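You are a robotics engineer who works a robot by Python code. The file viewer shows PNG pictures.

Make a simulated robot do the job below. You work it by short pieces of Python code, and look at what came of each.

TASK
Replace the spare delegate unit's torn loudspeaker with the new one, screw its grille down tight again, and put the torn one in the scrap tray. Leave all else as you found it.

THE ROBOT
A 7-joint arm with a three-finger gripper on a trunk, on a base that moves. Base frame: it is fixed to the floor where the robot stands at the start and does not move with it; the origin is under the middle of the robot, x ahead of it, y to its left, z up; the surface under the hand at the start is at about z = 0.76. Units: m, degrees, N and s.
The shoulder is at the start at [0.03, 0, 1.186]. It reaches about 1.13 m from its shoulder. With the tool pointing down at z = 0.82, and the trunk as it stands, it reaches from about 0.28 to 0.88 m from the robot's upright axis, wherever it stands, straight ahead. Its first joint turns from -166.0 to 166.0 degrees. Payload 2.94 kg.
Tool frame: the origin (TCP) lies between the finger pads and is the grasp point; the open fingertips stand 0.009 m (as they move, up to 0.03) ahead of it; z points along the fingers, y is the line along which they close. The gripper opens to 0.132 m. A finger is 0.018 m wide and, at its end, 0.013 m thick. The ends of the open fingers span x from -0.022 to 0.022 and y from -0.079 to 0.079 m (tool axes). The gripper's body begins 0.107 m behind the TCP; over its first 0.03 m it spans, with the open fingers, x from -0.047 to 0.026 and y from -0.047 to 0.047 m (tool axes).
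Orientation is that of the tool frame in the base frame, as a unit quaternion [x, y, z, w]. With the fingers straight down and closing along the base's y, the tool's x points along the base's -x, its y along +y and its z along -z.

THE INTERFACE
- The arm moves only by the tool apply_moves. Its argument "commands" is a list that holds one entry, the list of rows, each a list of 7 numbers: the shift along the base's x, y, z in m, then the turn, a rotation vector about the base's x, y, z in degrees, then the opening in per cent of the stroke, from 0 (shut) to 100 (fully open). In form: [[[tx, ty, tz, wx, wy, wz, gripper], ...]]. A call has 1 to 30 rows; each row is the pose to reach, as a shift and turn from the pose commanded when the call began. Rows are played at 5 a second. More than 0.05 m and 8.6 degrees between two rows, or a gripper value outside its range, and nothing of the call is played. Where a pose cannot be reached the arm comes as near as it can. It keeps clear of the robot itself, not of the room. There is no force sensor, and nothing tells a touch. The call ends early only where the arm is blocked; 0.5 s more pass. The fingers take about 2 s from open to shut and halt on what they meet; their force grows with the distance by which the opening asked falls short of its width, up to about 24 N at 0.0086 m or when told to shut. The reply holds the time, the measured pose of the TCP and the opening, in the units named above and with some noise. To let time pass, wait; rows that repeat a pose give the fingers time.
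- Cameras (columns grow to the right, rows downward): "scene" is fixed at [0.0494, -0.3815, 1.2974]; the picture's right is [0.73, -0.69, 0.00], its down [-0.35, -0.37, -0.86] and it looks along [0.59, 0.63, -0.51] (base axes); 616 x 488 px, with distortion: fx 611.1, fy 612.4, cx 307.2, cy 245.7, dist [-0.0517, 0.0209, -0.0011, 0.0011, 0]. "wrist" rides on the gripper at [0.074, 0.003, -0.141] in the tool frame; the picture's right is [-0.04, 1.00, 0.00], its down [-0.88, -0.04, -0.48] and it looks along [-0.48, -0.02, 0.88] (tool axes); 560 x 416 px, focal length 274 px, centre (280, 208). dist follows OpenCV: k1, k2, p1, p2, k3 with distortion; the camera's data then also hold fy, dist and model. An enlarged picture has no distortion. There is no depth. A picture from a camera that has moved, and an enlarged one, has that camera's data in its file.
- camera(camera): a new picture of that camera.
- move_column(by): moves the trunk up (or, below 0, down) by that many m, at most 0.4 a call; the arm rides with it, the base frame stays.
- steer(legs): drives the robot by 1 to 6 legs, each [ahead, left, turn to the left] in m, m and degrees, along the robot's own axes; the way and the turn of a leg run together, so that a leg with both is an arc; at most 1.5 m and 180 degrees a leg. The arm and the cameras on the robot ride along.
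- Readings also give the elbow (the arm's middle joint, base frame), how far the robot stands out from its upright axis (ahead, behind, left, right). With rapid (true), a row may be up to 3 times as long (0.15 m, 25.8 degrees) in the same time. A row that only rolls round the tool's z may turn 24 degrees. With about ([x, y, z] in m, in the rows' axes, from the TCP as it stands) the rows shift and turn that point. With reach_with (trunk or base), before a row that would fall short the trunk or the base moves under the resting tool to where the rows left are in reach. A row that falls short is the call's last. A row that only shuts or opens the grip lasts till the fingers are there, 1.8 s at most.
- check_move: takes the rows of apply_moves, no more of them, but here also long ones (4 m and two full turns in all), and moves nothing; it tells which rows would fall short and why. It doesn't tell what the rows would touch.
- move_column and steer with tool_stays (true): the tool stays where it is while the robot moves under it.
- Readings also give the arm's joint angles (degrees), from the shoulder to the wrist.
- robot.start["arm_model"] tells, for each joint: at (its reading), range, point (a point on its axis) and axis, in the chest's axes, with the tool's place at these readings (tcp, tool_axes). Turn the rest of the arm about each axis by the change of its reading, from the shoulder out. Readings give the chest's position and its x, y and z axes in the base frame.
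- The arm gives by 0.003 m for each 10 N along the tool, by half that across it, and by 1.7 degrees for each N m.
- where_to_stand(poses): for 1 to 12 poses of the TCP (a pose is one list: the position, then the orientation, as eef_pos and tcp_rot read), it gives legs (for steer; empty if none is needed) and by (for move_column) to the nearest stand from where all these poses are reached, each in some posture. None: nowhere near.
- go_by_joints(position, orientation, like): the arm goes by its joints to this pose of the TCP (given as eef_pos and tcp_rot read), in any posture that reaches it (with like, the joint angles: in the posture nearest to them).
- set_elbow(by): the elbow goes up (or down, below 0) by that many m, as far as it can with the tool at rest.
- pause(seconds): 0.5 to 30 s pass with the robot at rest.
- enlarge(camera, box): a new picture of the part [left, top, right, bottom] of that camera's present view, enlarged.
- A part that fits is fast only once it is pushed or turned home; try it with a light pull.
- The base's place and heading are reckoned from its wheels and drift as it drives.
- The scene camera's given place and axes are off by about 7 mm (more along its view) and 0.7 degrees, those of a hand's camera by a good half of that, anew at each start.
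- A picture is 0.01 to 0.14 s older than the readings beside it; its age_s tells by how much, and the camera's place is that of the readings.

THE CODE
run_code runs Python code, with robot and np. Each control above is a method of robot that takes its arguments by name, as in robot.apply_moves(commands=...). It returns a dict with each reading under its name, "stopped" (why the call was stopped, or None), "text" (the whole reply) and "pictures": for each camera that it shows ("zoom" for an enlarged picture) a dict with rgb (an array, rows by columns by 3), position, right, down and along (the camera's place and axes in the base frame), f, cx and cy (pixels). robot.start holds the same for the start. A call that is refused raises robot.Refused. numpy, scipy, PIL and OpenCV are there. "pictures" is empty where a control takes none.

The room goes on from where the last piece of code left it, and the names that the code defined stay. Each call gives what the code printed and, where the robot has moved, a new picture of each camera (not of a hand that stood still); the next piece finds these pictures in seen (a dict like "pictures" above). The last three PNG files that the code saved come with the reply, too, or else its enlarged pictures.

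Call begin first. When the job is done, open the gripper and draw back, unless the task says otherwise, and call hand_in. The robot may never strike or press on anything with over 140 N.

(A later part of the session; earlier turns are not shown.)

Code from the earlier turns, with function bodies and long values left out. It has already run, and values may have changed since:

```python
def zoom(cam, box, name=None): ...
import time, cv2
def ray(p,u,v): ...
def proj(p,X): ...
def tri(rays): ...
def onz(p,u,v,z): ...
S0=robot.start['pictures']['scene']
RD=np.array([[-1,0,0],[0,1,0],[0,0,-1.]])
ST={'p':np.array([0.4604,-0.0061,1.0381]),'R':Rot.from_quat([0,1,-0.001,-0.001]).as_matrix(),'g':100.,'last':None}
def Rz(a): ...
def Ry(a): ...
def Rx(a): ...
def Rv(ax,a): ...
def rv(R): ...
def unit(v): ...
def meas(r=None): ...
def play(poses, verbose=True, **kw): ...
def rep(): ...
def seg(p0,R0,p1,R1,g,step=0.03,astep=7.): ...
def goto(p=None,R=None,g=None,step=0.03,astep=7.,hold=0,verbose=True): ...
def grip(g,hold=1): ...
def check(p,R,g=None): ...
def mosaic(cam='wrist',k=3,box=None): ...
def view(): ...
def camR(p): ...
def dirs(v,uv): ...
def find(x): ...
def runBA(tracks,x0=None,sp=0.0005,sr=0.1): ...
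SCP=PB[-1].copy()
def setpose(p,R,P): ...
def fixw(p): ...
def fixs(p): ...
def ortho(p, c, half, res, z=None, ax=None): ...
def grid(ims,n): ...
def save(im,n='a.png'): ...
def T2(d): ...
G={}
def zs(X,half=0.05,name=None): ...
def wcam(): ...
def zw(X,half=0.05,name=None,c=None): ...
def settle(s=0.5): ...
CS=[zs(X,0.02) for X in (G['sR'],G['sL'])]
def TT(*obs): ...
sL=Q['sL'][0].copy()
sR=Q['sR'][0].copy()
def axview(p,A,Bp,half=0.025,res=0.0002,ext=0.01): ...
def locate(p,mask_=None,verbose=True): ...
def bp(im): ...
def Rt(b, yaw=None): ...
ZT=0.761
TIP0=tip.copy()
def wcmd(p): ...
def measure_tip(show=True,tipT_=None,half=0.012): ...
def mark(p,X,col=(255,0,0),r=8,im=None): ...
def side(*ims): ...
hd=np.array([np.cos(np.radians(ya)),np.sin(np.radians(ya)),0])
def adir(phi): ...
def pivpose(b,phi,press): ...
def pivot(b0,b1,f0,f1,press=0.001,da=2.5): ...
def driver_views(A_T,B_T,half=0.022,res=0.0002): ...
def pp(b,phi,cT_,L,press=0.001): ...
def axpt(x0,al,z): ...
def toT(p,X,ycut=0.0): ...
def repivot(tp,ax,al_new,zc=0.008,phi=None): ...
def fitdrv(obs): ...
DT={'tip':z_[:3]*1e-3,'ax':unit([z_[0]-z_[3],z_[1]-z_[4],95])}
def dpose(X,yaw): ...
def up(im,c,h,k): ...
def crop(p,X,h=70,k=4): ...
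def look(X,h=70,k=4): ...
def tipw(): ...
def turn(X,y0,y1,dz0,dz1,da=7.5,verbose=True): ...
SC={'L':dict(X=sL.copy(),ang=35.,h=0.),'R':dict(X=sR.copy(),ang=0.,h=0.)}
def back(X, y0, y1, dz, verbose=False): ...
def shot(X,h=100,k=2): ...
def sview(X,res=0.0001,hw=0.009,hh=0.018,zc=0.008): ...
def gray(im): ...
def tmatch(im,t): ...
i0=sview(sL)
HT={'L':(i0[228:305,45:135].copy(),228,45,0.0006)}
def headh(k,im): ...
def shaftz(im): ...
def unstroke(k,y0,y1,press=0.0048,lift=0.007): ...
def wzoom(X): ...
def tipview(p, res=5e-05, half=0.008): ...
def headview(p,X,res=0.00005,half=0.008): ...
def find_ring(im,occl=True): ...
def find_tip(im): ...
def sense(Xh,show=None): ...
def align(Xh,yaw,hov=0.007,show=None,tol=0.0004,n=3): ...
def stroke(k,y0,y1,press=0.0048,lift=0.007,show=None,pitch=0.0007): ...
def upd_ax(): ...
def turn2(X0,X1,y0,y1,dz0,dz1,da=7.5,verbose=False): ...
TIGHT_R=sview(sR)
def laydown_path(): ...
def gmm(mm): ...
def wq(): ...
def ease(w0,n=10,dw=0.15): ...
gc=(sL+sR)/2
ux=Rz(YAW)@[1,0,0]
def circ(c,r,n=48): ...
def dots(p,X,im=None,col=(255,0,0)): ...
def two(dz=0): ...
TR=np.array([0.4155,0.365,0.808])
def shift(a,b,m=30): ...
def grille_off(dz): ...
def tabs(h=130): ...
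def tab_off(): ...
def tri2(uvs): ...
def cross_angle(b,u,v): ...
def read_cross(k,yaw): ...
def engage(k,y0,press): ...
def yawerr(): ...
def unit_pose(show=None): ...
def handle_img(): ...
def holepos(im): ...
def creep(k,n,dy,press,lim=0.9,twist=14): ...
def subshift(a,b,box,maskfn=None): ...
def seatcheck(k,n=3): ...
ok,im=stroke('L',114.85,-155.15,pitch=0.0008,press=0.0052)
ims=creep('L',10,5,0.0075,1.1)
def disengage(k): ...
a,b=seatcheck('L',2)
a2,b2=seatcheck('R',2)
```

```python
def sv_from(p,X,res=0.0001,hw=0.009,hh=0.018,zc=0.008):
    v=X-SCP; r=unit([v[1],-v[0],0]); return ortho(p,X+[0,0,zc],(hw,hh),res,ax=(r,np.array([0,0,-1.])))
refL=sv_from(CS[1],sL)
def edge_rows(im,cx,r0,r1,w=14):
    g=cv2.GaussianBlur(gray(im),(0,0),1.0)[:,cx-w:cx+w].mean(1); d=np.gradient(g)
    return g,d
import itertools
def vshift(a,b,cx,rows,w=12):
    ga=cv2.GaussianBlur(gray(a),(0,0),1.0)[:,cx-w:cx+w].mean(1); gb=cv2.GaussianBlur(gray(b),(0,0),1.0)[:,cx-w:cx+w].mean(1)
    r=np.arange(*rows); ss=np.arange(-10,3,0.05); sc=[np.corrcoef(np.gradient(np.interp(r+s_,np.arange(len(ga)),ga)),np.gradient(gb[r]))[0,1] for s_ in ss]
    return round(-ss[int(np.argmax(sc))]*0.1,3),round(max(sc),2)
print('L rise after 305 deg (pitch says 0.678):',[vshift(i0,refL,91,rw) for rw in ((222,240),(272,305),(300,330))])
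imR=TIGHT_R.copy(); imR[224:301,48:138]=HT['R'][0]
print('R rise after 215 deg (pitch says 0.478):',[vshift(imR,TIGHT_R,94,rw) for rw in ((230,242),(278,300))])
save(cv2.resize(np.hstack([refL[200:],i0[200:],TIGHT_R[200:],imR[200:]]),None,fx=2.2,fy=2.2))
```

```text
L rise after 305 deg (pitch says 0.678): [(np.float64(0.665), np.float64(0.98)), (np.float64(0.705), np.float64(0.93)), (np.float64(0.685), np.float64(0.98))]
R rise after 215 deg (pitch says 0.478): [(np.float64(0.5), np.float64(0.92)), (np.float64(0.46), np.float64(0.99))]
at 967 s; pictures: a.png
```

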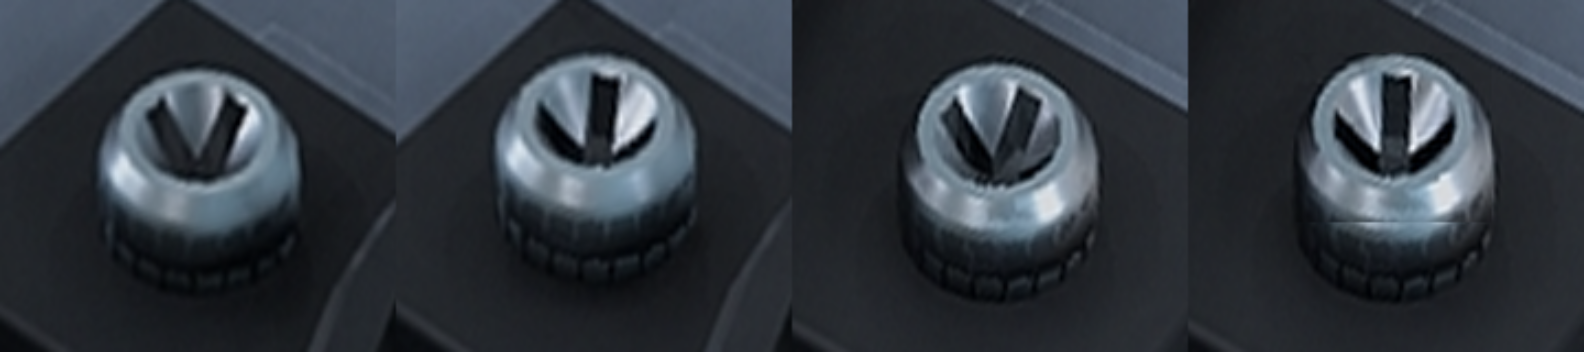

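```python
def vs2(a,b,cx,rows,w=12,dx=0):
    ga=cv2.GaussianBlur(gray(a),(0,0),1.0)[:,cx+dx-w:cx+dx+w].mean(1); gb=cv2.GaussianBlur(gray(b),(0,0),1.0)[:,cx-w:cx+w].mean(1)
    r=np.arange(*rows); ss=np.arange(-8,9,0.05); sc=[np.corrcoef(np.gradient(np.interp(r+s_,np.arange(len(ga)),ga)),np.gradient(gb[r]))[0,1] for s_ in ss]
    return float(round(ss[int(np.argmax(sc))]*0.1,3)),float(round(max(sc),2))
X1=sL+[-0.0006,-0.0001,0]; now=sview(X1)
print('L sank between -1350 and now:',[vs2(now,im[2],91,rw) for rw in ((224,242),(276,308),(304,338))])
# against the start, after taking out the unit's shift measured on deck features
def deckshift(k):
    ref=CS[0] if k=='R' else CS[1]; cur=zs(G['s'+k],0.02); X=sR if k=='R' else sL; out=[]
    feats={'guide':X*[1,1,0]-ux*0.012+[0,0,0.8183]}
    a=cur['rgb']; b=ref['rgb']
    if k=='R': g=subshift(a,b,(226,260,300,326),lambda x,y:(y-260)>(x-238)*0.72); g2=subshift(a,b,(500,235,560,310))
    else: g=subshift(a,b,(232,262,298,320),lambda x,y:(y-262)>(x-244)*0.66); g2=subshift(a,b,(135,95,245,148)); print(' text',subshift(a,b,(10,320,130,430)))
    return cur,ref,g,g2
for k in 'LR':
    cur,ref,g,g2=deckshift(k); X=sR if k=='R' else sL; print(k,'guide',g,'other',g2)
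    c2=dict(cur); c2['cx']=cur['cx']+g[0]; c2['cy']=cur['cy']+g[1]
    A=sv_from(c2,X); Bq=sv_from(ref,X); cx=91 if k=='L' else 94
    print(k,'lower than start by',[vs2(A,Bq,cx,rw) for rw in ((222,240),(274,305),(302,336))])
    ims=[A[200:],Bq[200:]] if k=='L' else ims+[A[200:],Bq[200:]]
save(cv2.resize(np.hstack(ims),None,fx=2.2,fy=2.2))
```

```text
L sank between -1350 and now: [(0.365, 1.0), (0.355, 1.0), (0.31, 0.97)]
 text [-2.4041  1.548 ]
L guide [-0.7665  2.8451] other [1.7555 2.3875]
L lower than start by [(0.21, 0.98), (0.2, 0.96), (0.195, 0.99)]
R guide [-4.0684  4.8685] other [-1.374   5.7918]
R lower than start by [(0.21, 0.98), (0.25, 0.97), (0.225, 0.99)]
at 967 s; pictures: a.png
```

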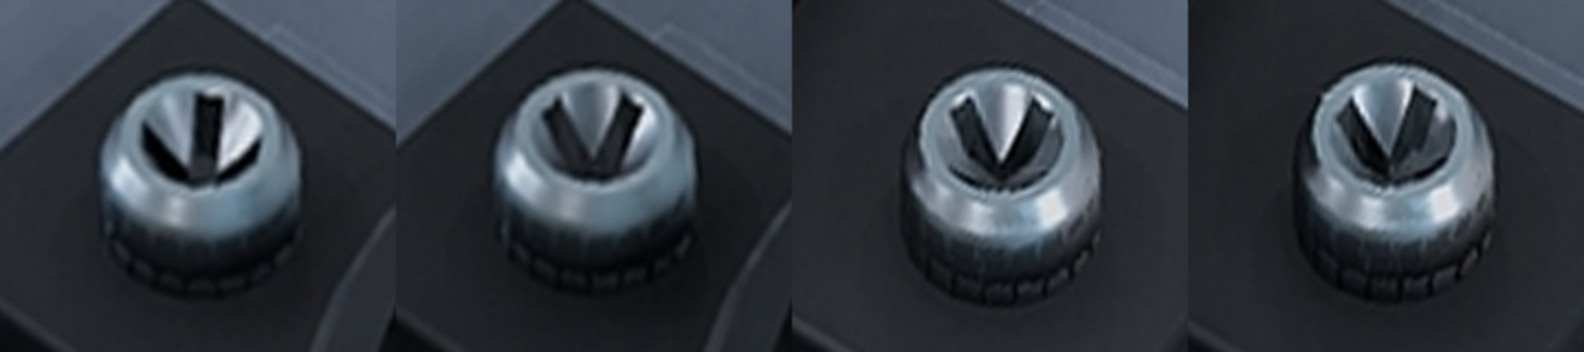

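```python
S=SC['L']; y0=S['yaw']+180
back(S['X'],S['yaw']+0.8,y0,0.035); S['yaw']=y0; S['h']=0.0
goto(*dpose(S['X']+[0,0,0.0072],y0),step=0.01,hold=1,verbose=False)
X_,t,q1,q2=sense(S['X']); print(t,DT['tip'],q1,q2)
if engage('L',y0,0.0078):
    H0=handle_img(); HOLE=cv2.GaussianBlur(gray(H0),(0,0),1.2)[160:240,205:355]
    ims=creep('L',9,5,0.0078,1.15); save(np.hstack(ims[-6:])); s=unit_pose()
```

```text
[-0.0038 -0.0019  0.1586] [-0.0032 -0.0017  0.1586] 0.7345983 0.61380297
  align d [-1.4  -1.43] tip [-3.82 -1.88] q 0.73 0.61
  align d [ 0.08 -0.29] tip [-3.82 -1.92] q 0.81 0.72
seat -3.3
yaw 9.8 ang -1635 yawerr 0.25 err [0.2 0.1 5.2] seat -3.3 open 0.0308 hole (np.float32(0.3), 1, 0.99)
yaw 4.8 ang -1640 yawerr 0.29 err [0.2 0.3 5.2] seat -3.3 open 0.0308 hole (np.float32(0.8), 1, 0.98)
yaw -0.2 ang -1645 yawerr 0.29 err [-0.2  0.3  5.2] seat -3.4 open 0.0308 hole (np.float32(-0.0), 2, 0.96)
yaw -5.2 ang -1650 yawerr 0.59 err [-0.1  0.2  5.2] seat -3.4 open 0.0308 hole (np.float32(0.5), 2, 0.95)
yaw -10.2 ang -1655 yawerr 0.86 err [0.5 1.8 4.8] seat -3.3 open 0.0308 hole (np.float32(0.9), 2, 0.95)
yaw -15.2 ang -1660 yawerr 1.30 err [ 0.3 -0.1  5.4] seat -3.4 open 0.0308 hole (np.float32(-8.7), -8, 0.88)
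[('talk', [-0.4, 0.2], 0.98), ('no', [-1.2, 0.4], 0.98), ('BR', [5.0, 5.0], 0.0), ('FR', [5.0, 5.0], 0.52), ('FL', [-1.0, -5.0], 0.77)]
at 980 s; pictures: scene, wrist, a.png
```

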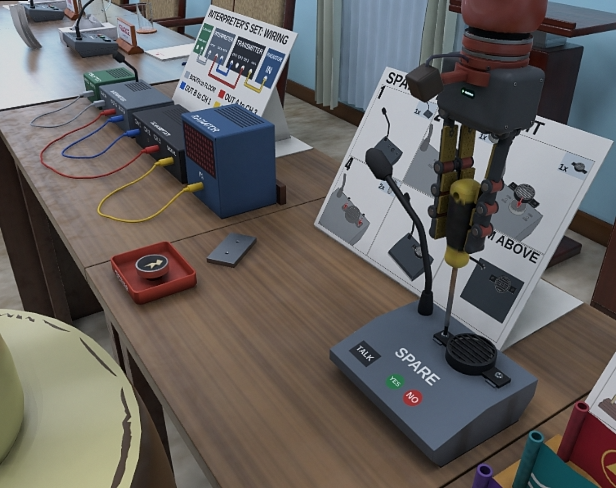

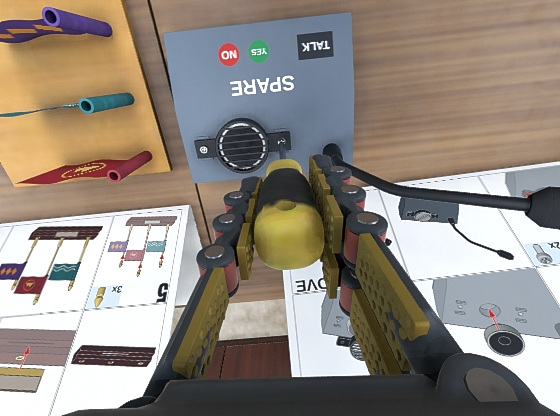

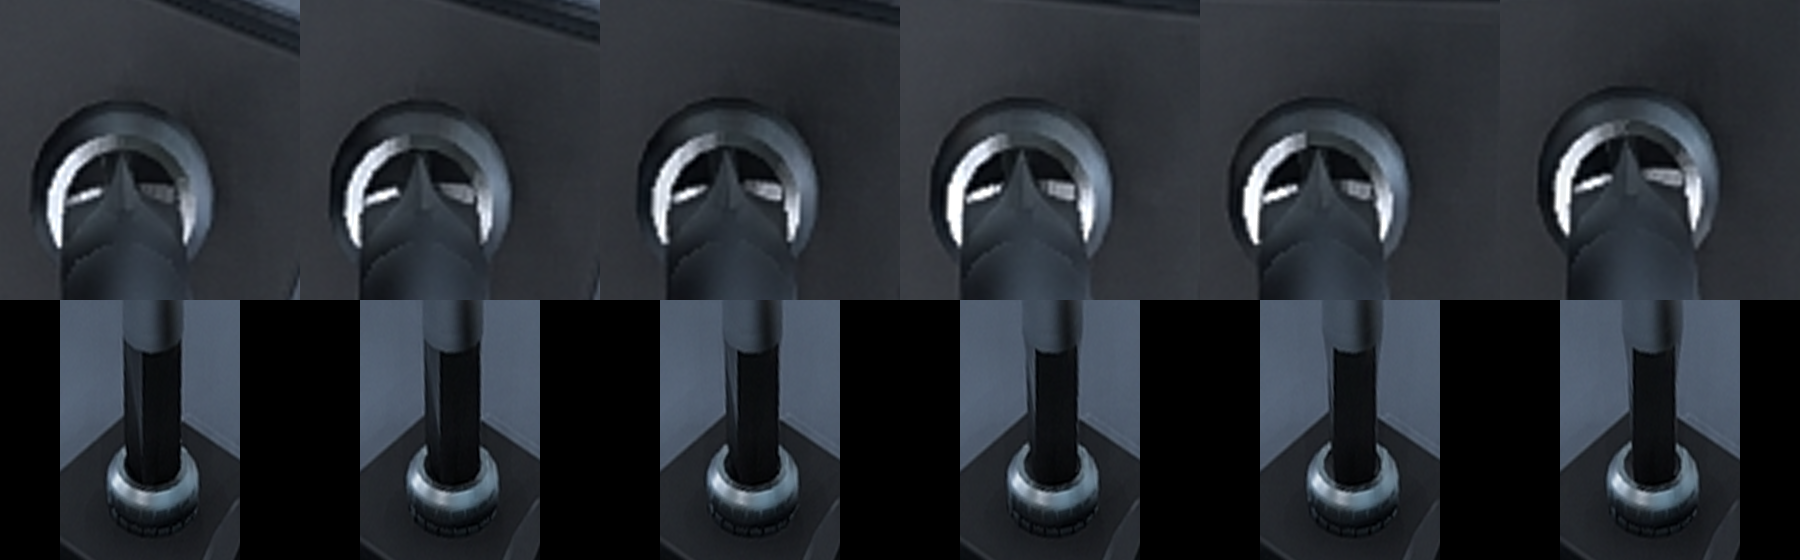

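```python
S=SC['L']; y=S['yaw']+2.0
goto(*dpose(S['aim']+[0,0,-0.0065],y),hold=1,verbose=False); goto(*dpose(S['aim']+[0,0,0.035],y),step=0.003,hold=1,verbose=False); print('free yawerr',round(yawerr(),2),holepos(handle_img()))
S=SC['R']; S['X']=sR+[-0.0016,0.0,0]; S['h']=0.0; y0=-119.2+90
goto(*dpose(S['X']+[0,0,0.035],y0),verbose=False); S['yaw']=y0
cR,bR=read_cross('R',y0); y0+=cR; S['yaw']=y0
goto(*dpose(S['X']+[0,0,0.0072],y0),step=0.01,hold=1,verbose=False)
if engage('R',y0,0.008):
    H0=handle_img(); HOLE=cv2.GaussianBlur(gray(H0),(0,0),1.2)[160:240,205:355]
    ims=creep('R',14,4,0.008,1.1,twist=7); save(np.hstack(ims[-6:])); s=unit_pose()
```

```text
free yawerr 0.22 (np.float32(-10.4), -11, 0.88)
R ring 156.5 167.5 0.91 cross 3.7
  align d [-0.97 -1.51] tip [-3.53 -0.23] q 0.73 0.86
  align d [ 0.27 -0.24] tip [-3.58 -0.38] q 0.72 0.83
seat -4.3
yaw -29.5 ang -1596 yawerr -0.14 err [-0.1  0.   4.7] seat -4.2 open 0.0308 hole (np.float32(0.3), 0, 1.0)
yaw -33.5 ang -1600 yawerr 0.25 err [ 0.2 -0.   4.7] seat -4.1 open 0.0308 hole (np.float32(0.6), 0, 1.0)
yaw -37.5 ang -1604 yawerr 0.80 err [0.4 0.1 4.7] seat -4.1 open 0.0308 hole (np.float32(-0.3), 1, 1.0)
yaw -41.5 ang -1608 yawerr 0.53 err [0.6 0.1 4.7] seat -4.1 open 0.0308 hole (np.float32(0.0), 1, 0.99)
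yaw -45.5 ang -1612 yawerr 0.89 err [0.6 0.3 4.7] seat -4.1 open 0.0308 hole (np.float32(0.0), 1, 0.99)
yaw -49.5 ang -1616 yawerr 0.97 err [0.5 0.6 4.7] seat -4.1 open 0.0308 hole (np.float32(0.1), 1, 0.99)
yaw -53.5 ang -1620 yawerr 0.73 err [0.8 0.6 4.7] seat -4.1 open 0.0308 hole (np.float32(0.2), 1, 0.98)
yaw -57.5 ang -1624 yawerr 0.72 err [0.9 0.5 4.6] seat -4.0 open 0.0311 hole (np.float32(1.8), 1, 0.97)
yaw -61.5 ang -1628 yawerr 0.76 err [0.7 0.4 4.6] seat -4.1 open 0.0311 hole (np.float32(1.6), 1, 0.97)
yaw -65.5 ang -1632 yawerr 0.66 err [ 1.4 -0.1  4.6] seat -4.0 open 0.0311 hole (np.float32(2.0), 0, 0.95)
yaw -69.5 ang -1636 yawerr 0.76 err [-0.4 -1.5  5.8] seat -4.1 open 0.0311 hole (np.float32(1.0), 0, 0.94)
yaw -73.5 ang -1640 yawerr 0.83 err [-0.1  0.4  6.1] seat -4.1 open 0.0311 hole (np.float32(0.8), 0, 0.93)
yaw -77.5 ang -1644 yawerr 0.78 err [-1.7 -1.6  6.2] seat -4.2 open 0.0311 hole (np.float32(0.7), 0, 0.92)
yaw -81.5 ang -1648 yawerr 0.99 err [-1.3 -2.2  6.2] seat -4.2 open 0.0311 hole (np.float32(1.1), -1, 0.9)
[('talk', [-0.4, 0.2], 0.97), ('no', [-1.4, 0.4], 0.98), ('BR', [5.0, 5.0], 0.0), ('FR', [5.0, 5.0], 0.52), ('FL', [-1.0, -5.0], 0.77)]
at 999 s; pictures: scene, wrist, a.png
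```

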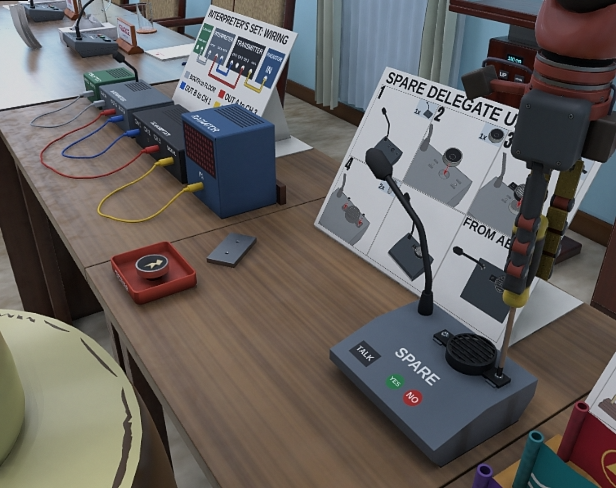

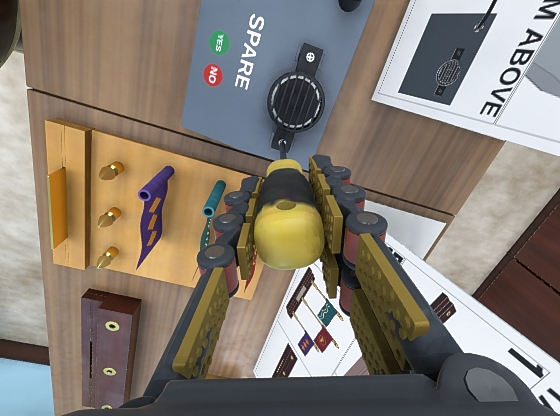

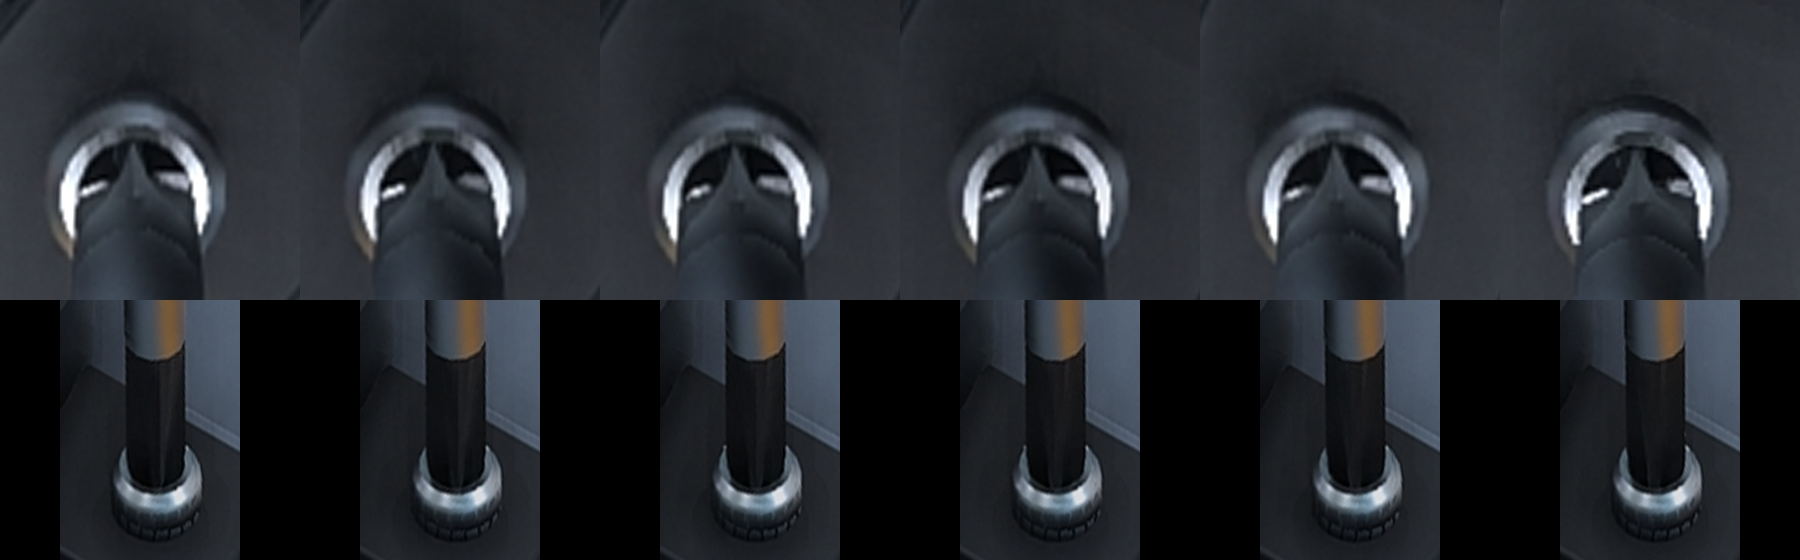

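```python
S=SC['R']; y=S['yaw']+1.2
goto(*dpose(S['aim']+[0,0,-0.0065],y),hold=1,verbose=False); goto(*dpose(S['aim']+[0,0,0.035],y),step=0.003,hold=1,verbose=False); print('free yawerr',round(yawerr(),2),holepos(handle_img()))
yR=S['yaw']; cR,bR=read_cross('R',yR); print('R cross at',yR+cR)
S=SC['L']; y0=-15.2
goto(*dpose(S['X']+[0,0,0.035],y0),verbose=False); cL,bL=read_cross('L',y0); print('L cross at',y0+cL); y0+=cL-2; S['yaw']=y0
goto(*dpose(S['X']+[0,0,0.0072],y0),step=0.01,hold=1,verbose=False); save(cv2.resize(np.hstack([bR,bL]),None,fx=1.5,fy=1.5),'b.png')
if engage('L',y0,0.008):
    H0=handle_img(); HOLE=cv2.GaussianBlur(gray(H0),(0,0),1.2)[160:240,205:355]
    ims=creep('L',8,3,0.008,1.1,twist=7); save(np.hstack(ims[-6:]))
```

```text
free yawerr -0.06 (np.float32(0.2), -1, 0.9)
R ring 173.5 200.5 0.86 cross 6.8
R cross at -74.6951
L ring 139.5 191.5 0.91 cross 10.4
L cross at -4.8102427
  align d [-0.63 -1.26] tip [-3.32 -0.08] q 0.75 0.65
  align d [0.16 0.08] tip [-3.38 -0.23] q 0.80 0.76
seat -4.2
yaw -9.8 ang -1663 yawerr 0.28 err [0.2 1.2 5.5] seat -4.2 open 0.0309 hole (np.float32(-0.0), 0, 1.0)
yaw -12.8 ang -1666 yawerr 0.21 err [0.3 1.  5.5] seat -4.1 open 0.0309 hole (np.float32(0.1), 0, 0.99)
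yaw -15.8 ang -1669 yawerr 1.35 err [0.7 1.3 5.4] seat -4.1 open 0.0313 hole (np.float32(-2.2), 0, 0.99)
at 1013 s; pictures: scene, wrist, b.png, a.png
```

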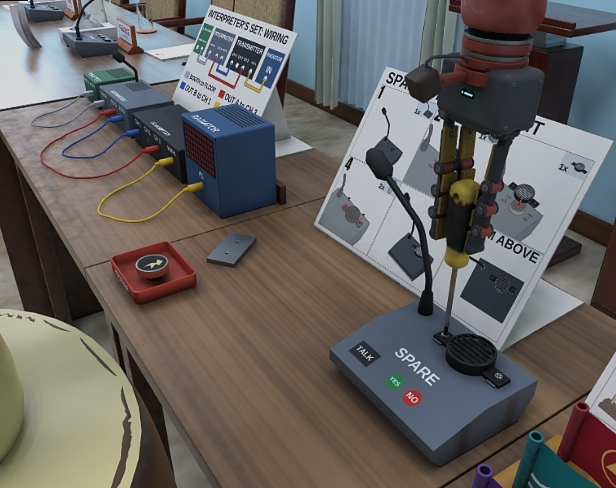

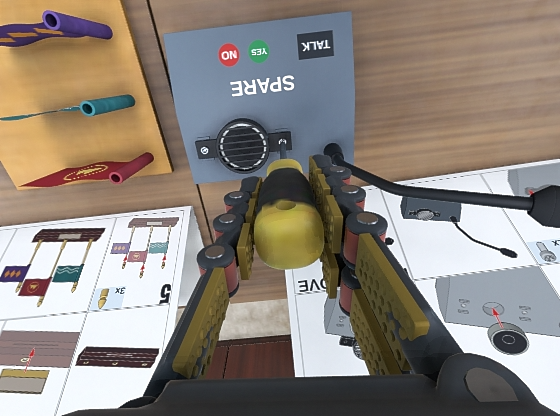

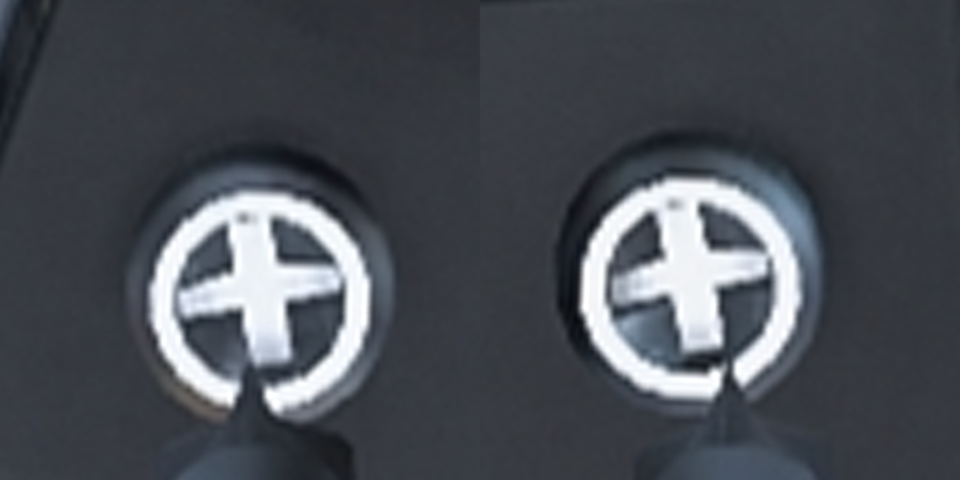

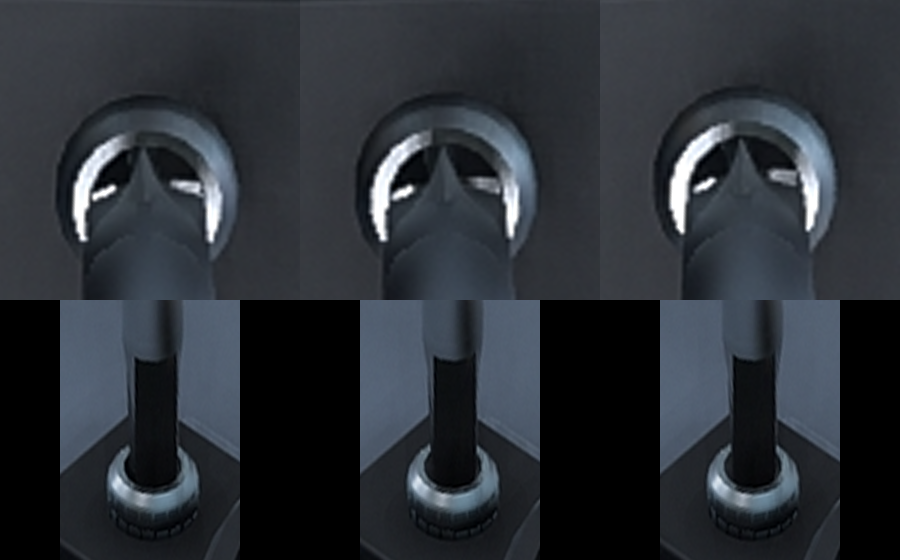

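```python
settle(); rep()
S=SC['L']; y=S['yaw']+2.5
goto(*dpose(S['aim']+[0,0,-0.0065],y),hold=1,verbose=False); goto(*dpose(S['aim']+[0,0,0.035],y),step=0.003,hold=1,verbose=False); print('free yawerr',round(yawerr(),2))
cL,bL=read_cross('L',y); print('L cross at',y+cL)
S=SC['R']; y0=-74.7-3+90
goto(*dpose(S['X']+[0,0,0.035],y0),verbose=False); S['yaw']=y0
goto(*dpose(S['X']+[0,0,0.0072],y0),step=0.01,hold=1,verbose=False)
if engage('R',y0,0.008):
    H0=handle_img(); HOLE=cv2.GaussianBlur(gray(H0),(0,0),1.2)[160:240,205:355]
    ims=creep('R',10,3,0.008,1.15,twist=7); save(np.hstack(ims[-6:]))
```

```text
t 1013.7 pos [ 0.5673 -0.0697  0.9816] err mm [0.5 1.2 5.4] rot err [-0.07 -0.3   1.33] open 0.0313 q [8.0, 11.0, 33.0, 92.1, 1.2, 45.3, 5.7]
free yawerr -0.25
L ring 131.5 149.5 0.92 cross 7.8
L cross at -5.5089426
  align d [-0.12 -1.23] tip [-3.32  0.12] q 0.70 0.68
  align d [-0.83 -0.44] tip [-3.28  0.08] q 0.67 0.73
  align d [-0.51 -0.01] tip [-3.18  0.08] q 0.69 0.80
seat -4.8
yaw 9.3 ang -1651 yawerr 0.08 err [ 0.  -0.2  5.2] seat -4.7 open 0.0313 hole (np.float32(0.2), 0, 1.0)
yaw 6.3 ang -1654 yawerr 0.90 err [ 0.3 -0.1  5.2] seat -4.6 open 0.0313 hole (np.float32(0.2), 0, 0.99)
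yaw 3.3 ang -1657 yawerr 0.84 err [-0.  -0.3  5.2] seat -4.7 open 0.0313 hole (np.float32(0.4), 0, 0.98)
yaw 0.3 ang -1660 yawerr 1.05 err [ 0.3 -0.4  5.2] seat -4.7 open 0.0313 hole (np.float32(0.5), 0, 0.97)
yaw -2.7 ang -1663 yawerr 0.83 err [ 0.3 -0.   5.2] seat -4.7 open 0.0313 hole (np.float32(0.0), 1, 0.96)
yaw -5.7 ang -1666 yawerr 1.11 err [0.2 0.4 5.2] seat -4.7 open 0.0313 hole (np.float32(0.0), 1, 0.94)
yaw -8.7 ang -1669 yawerr 1.71 err [-0.2  1.6  5.5] seat -4.7 open 0.0313 hole (np.float32(-4.1), 3, 0.93)
at 1029 s; pictures: scene, wrist, a.png
```

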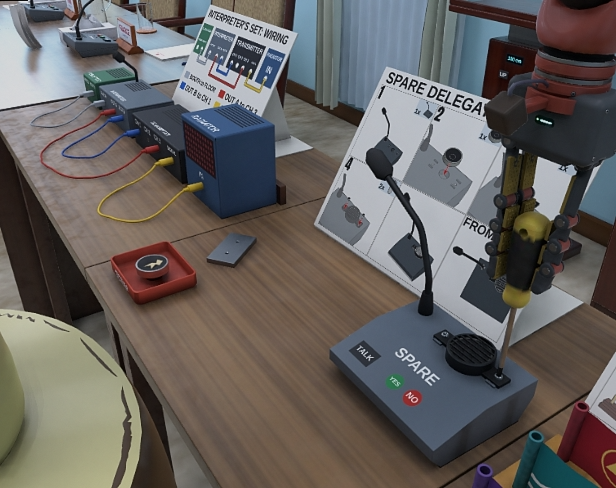

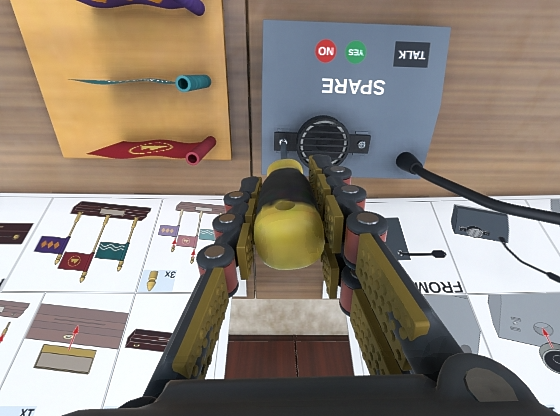

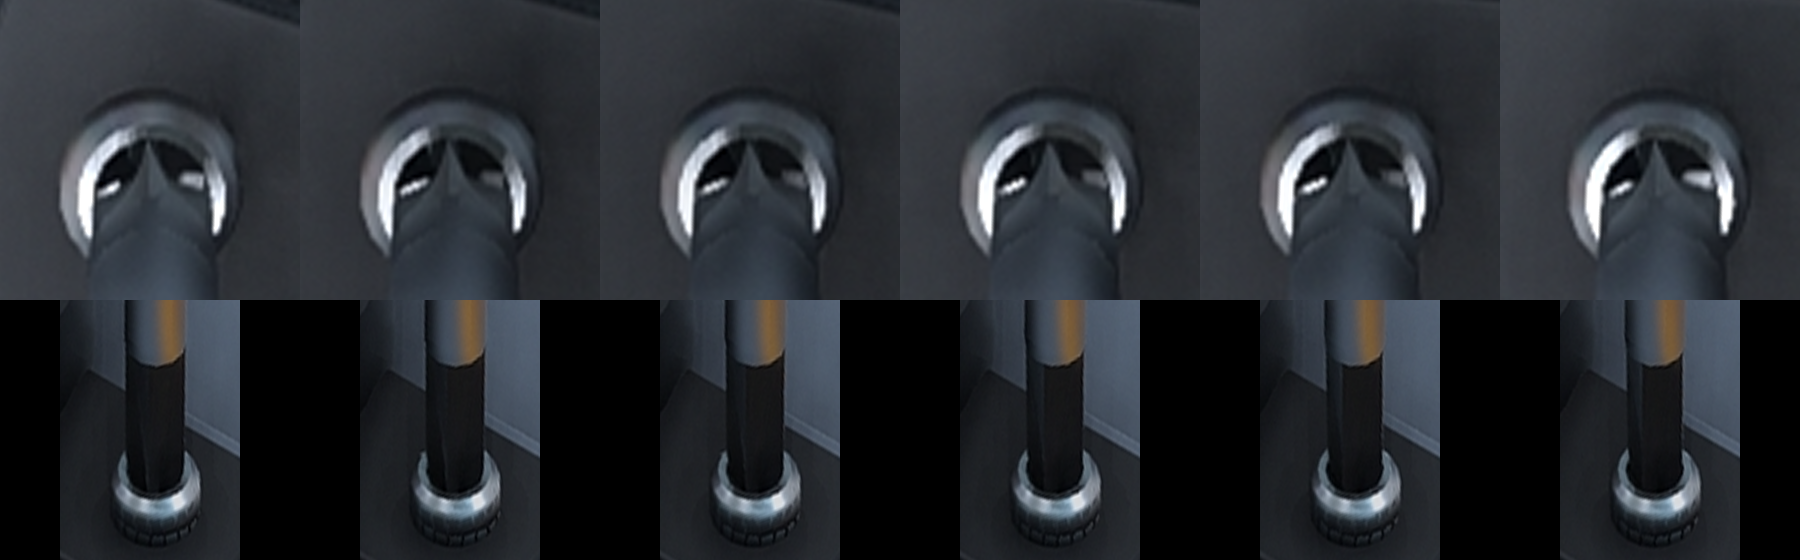

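```python
S=SC['R']; y=S['yaw']+3.0
goto(*dpose(S['aim']+[0,0,-0.0065],y),hold=1,verbose=False); goto(*dpose(S['aim']+[0,0,0.04],y),step=0.003,hold=1,verbose=False); print('free yawerr',round(yawerr(),2))
goto([0.45,-0.03,1.03],Rt(0),step=0.025)
Tt=np.array([TIP0[0],TIP0[1],ZT])+hd*0.004
cD=np.array([0.0008,0,-0.003]); LD=0.162
def laydown_path():
    P=[]
    for phi in np.linspace(16,77.5,26):
        b=max(0,14.2-(phi-16)*0.5); P.append(pp(b,phi,cD,LD,0.0)+(ST['g'],))
    return P
P=laydown_path(); print(P[0][0],P[-1][0])
goto(P[0][0]+[0,0,0.03],P[0][1]); goto(P[0][0]+[0,0,0.004],step=0.01); grip(19,2)
P=laydown_path()
rows=[list(map(float,p-ST['p']))+list(map(float,rv(R@ST['R'].T)))+[19.] for p,R,g in P]
print(robot.check_move(commands=[rows])['text'])
play(P[:17]); settle()
a=zs([0.36,0.07,0.82],0.1,'a.png')
```

```text
free yawerr -0.03
t 1037.3 pos [ 0.4482 -0.0301  1.0316] err mm [-1.8 -0.1  1.6] rot err [ 0.43  0.38 -0.13] open 0.0313 q [4.4, -8.3, 34.5, 110.5, 0.5, 43.5, -87.0]
[0.3681 0.1218 0.914 ] [0.3527 0.0086 0.7931]
t 1039.3 pos [0.3654 0.122  0.9461] err mm [-2.7  0.2  2.1] rot err [ 0.07  0.23 -0.08] open 0.0313 q [-9.7, -14.3, 46.9, 119.6, 31.1, 27.2, -100.2]
t 1040.2 pos [0.3677 0.1231 0.9186] err mm [-0.4  1.3  0.6] rot err [-0.02  0.31  0.02] open 0.0313 q [-9.7, -12.9, 50.9, 117.3, 34.7, 24.4, -104.3]
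t 1041.0 pos [0.3677 0.1233 0.919 ] err mm [-0.4  1.5  1. ] rot err [-0.02  0.31  0.02] open 0.0313 q [-9.8, -12.8, 50.8, 117.3, 34.5, 24.4, -103.9]
every row is in reach
t 1045.6 pos [0.3566 0.034  0.8507] err mm [0.5 0.7 0.6] rot err [-0.16  0.01 -0.13] open 0.0308 q [-5.9, -0.2, 47.4, 119.9, -0.5, 12.7, -75.8]
at 1046 s; pictures: scene, wrist, a.png
```

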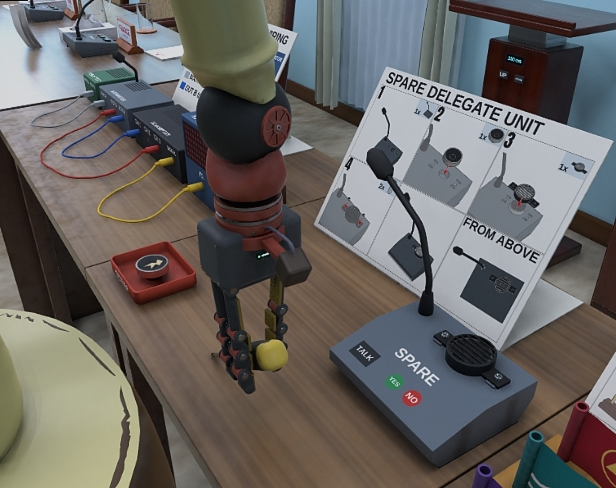

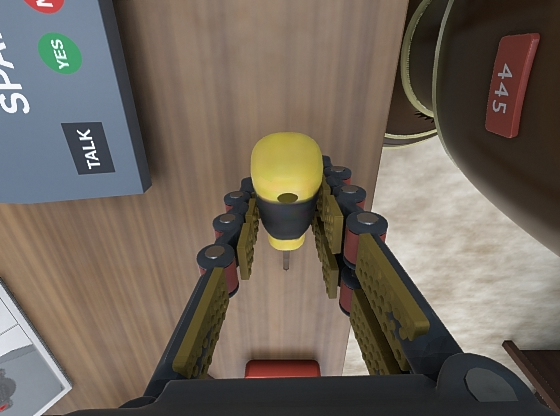

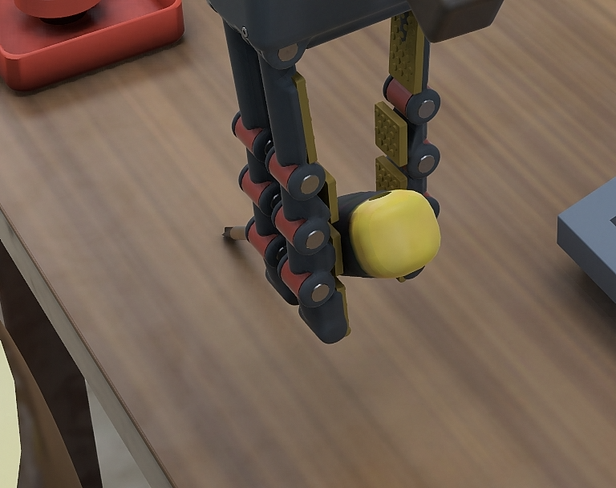

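```python
play(P[17:]); settle()
ims=ease(29.3,n=8,dw=0.2); save(np.hstack(ims)); a=zs([0.36,0.04,0.79],0.07,'b.png')
```

```text
t 1048.3 pos [0.3529 0.0087 0.7938] err mm [0.2 0.1 0.7] rot err [-0.09 -0.08 -0.13] open 0.0308 q [-1.4, 6.6, 52.4, 115.7, -0.2, 5.1, -80.6]
29.3 0.0308 7.2008905
29.5 0.0308 5.5802026
29.7 0.0308 4.2260323
29.9 0.0308 8.109757
30.1 0.0324 26.65328
at 1062 s; pictures: scene, wrist, a.png, b.png
```

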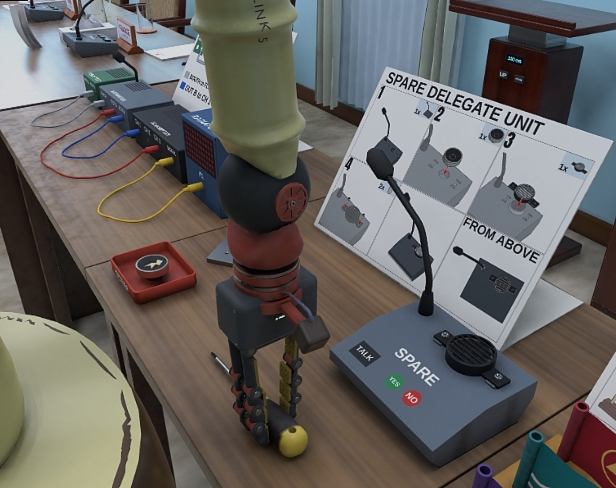

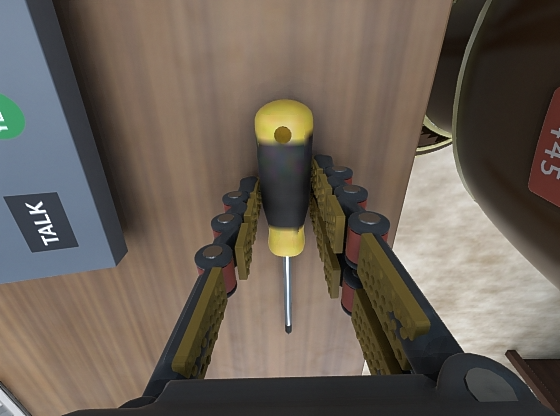

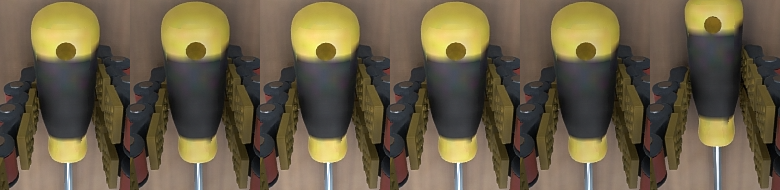

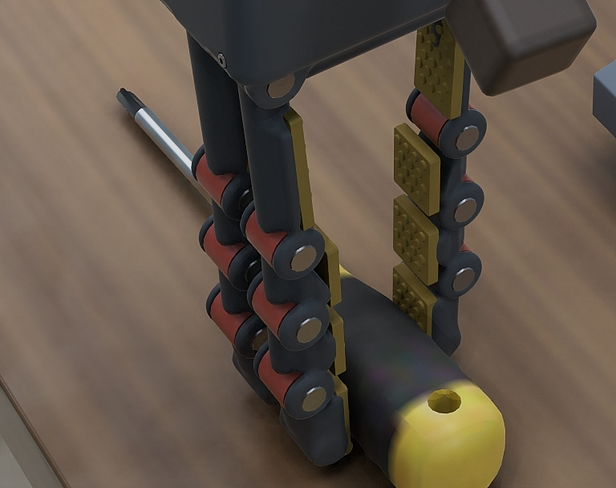

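```python
grip(45); goto(ST['p']+[0,0,0.06],step=0.015,verbose=False); goto([0.42,0.0,0.97],Rt(0,40),verbose=False); goto([0.46,-0.006,1.04],RD,g=100); settle(2.0); rep()
w=wcmd(zw(gc,0.05)); s=zs(gc,0.045); t=zs(TR-[0,0,0.025],0.06)
a,b=seatcheck('L',1); a2,b2=seatcheck('R',1); unit_pose()
save(cv2.resize(side(w['rgb'],s['rgb'],t['rgb']),None,fx=1.0,fy=1.0),'a.png')
now=robot.camera(camera='scene')['pictures']['scene']['rgb']
save(cv2.resize(np.hstack([S0['rgb'],now,np.clip(np.abs(now.astype(int)-S0['rgb'])*3,0,255).astype(np.uint8)]),None,fx=1.0,fy=1.0),'b.png')
```

```text
t 1062.9 pos [0.351  0.0082 0.7945] err mm [-1.7 -0.4  1.4] rot err [ 0.26  0.23 -0.13] open 0.0588 q [-1.1, 7.0, 51.0, 116.5, 4.0, 5.4, -85.1]
t 1068.2 pos [ 0.4584 -0.0048  1.0405] err mm [-1.6  1.2  0.5] rot err [-0.   -0.11  0.  ] open 0.1314 q [0.9, -4.9, 28.1, 112.7, 0.0, 43.8, -0.8]
t 1070.2 pos [ 0.4579 -0.0046  1.0409] err mm [-2.1  1.4  0.9] rot err [-0.   -0.11  0.  ] open 0.1314 q [0.8, -5.0, 28.1, 112.8, 0.0, 43.8, -0.9]
guide [-0.7059  5.6955] tab [0.7872 5.7824] head [-0.1522  6.8944] head lower by mm 0.300 (vs guide) 0.278 (vs tab)
guide [-7.0271 10.1487] tab [-4.8575 11.5396] head [-5.9255 11.6227] head lower by mm 0.368 (vs guide) 0.021 (vs tab)
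[('talk', [-0.6, 0.4], 0.97), ('no', [-2.4, 0.8], 0.98), ('BR', [5.0, 5.0], 0.0), ('FR', [5.0, 5.0], 0.52), ('FL', [-1.0, -5.0], 0.76)]
at 1070 s; pictures: scene, wrist, a.png, b.png
```

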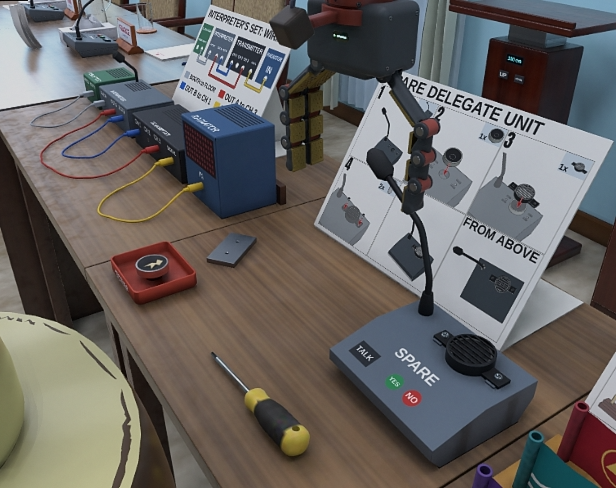

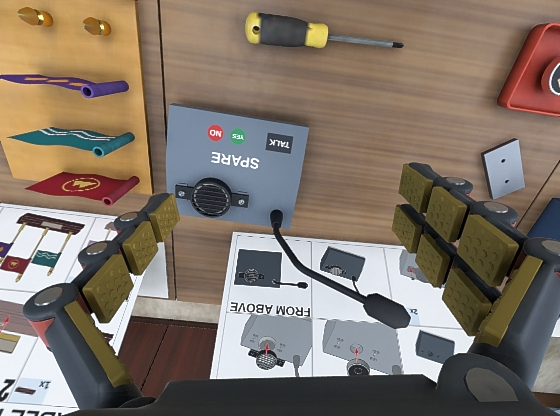

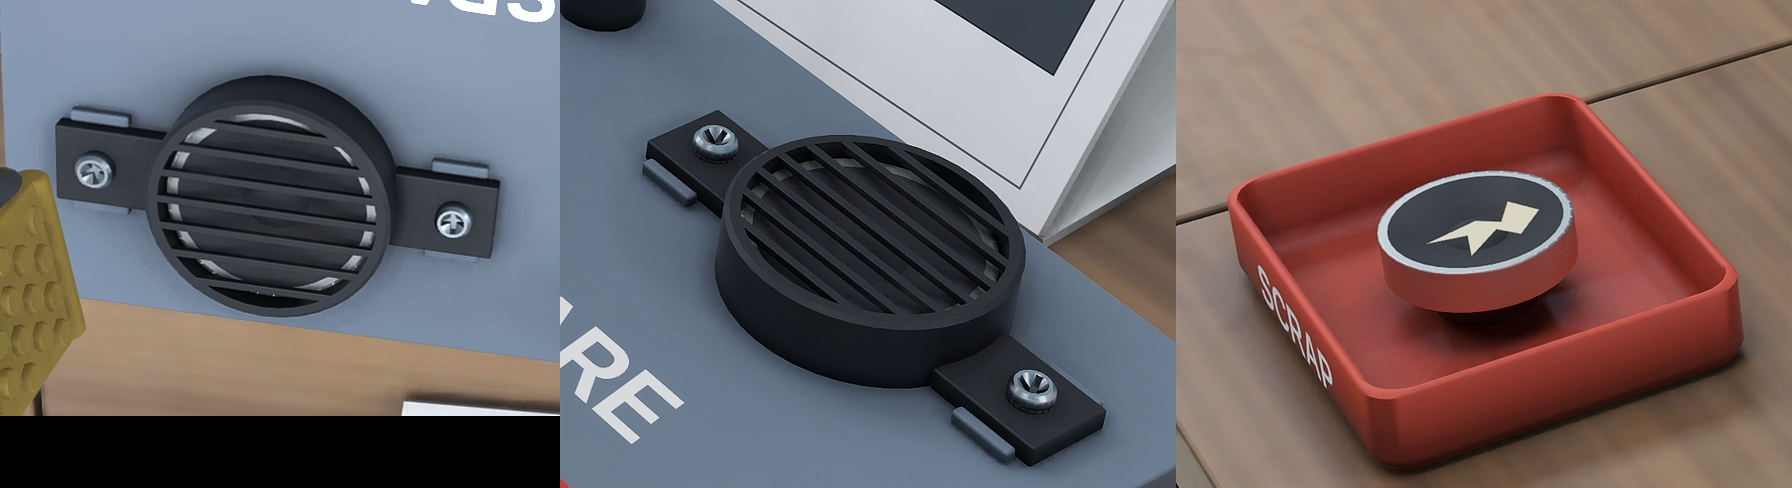

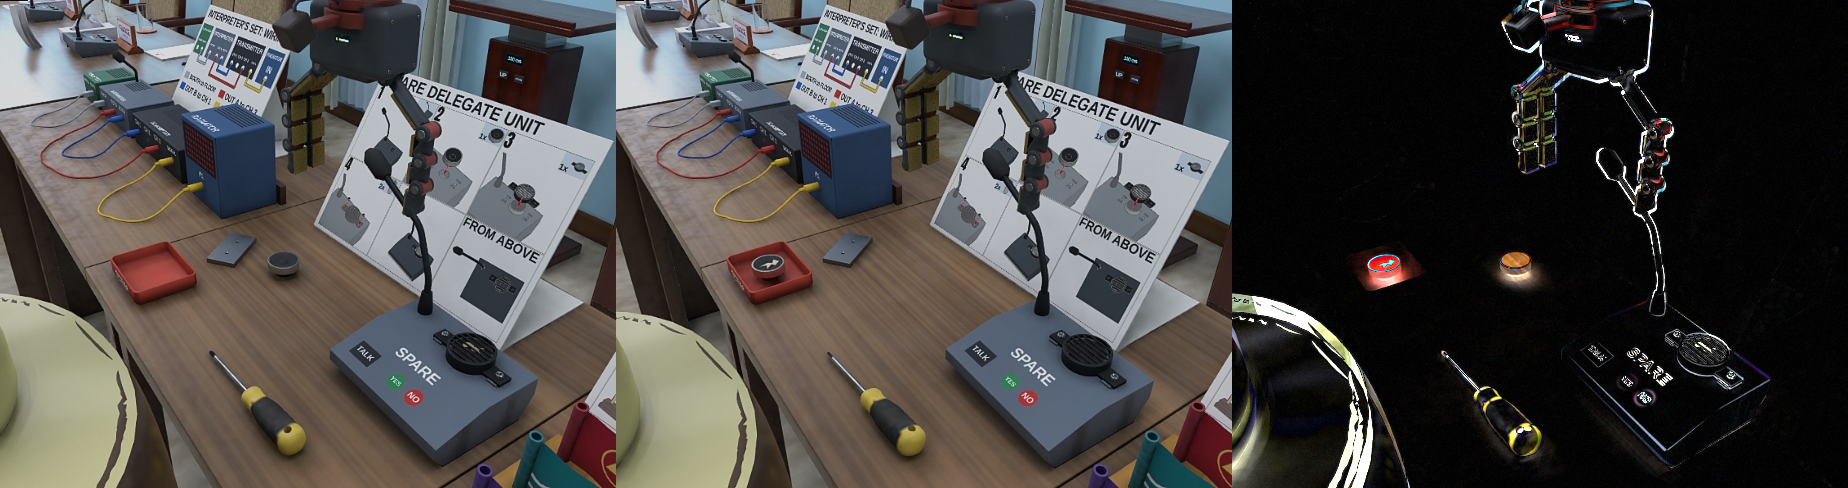

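Request:
hand_in()

```text
Handed in.
```

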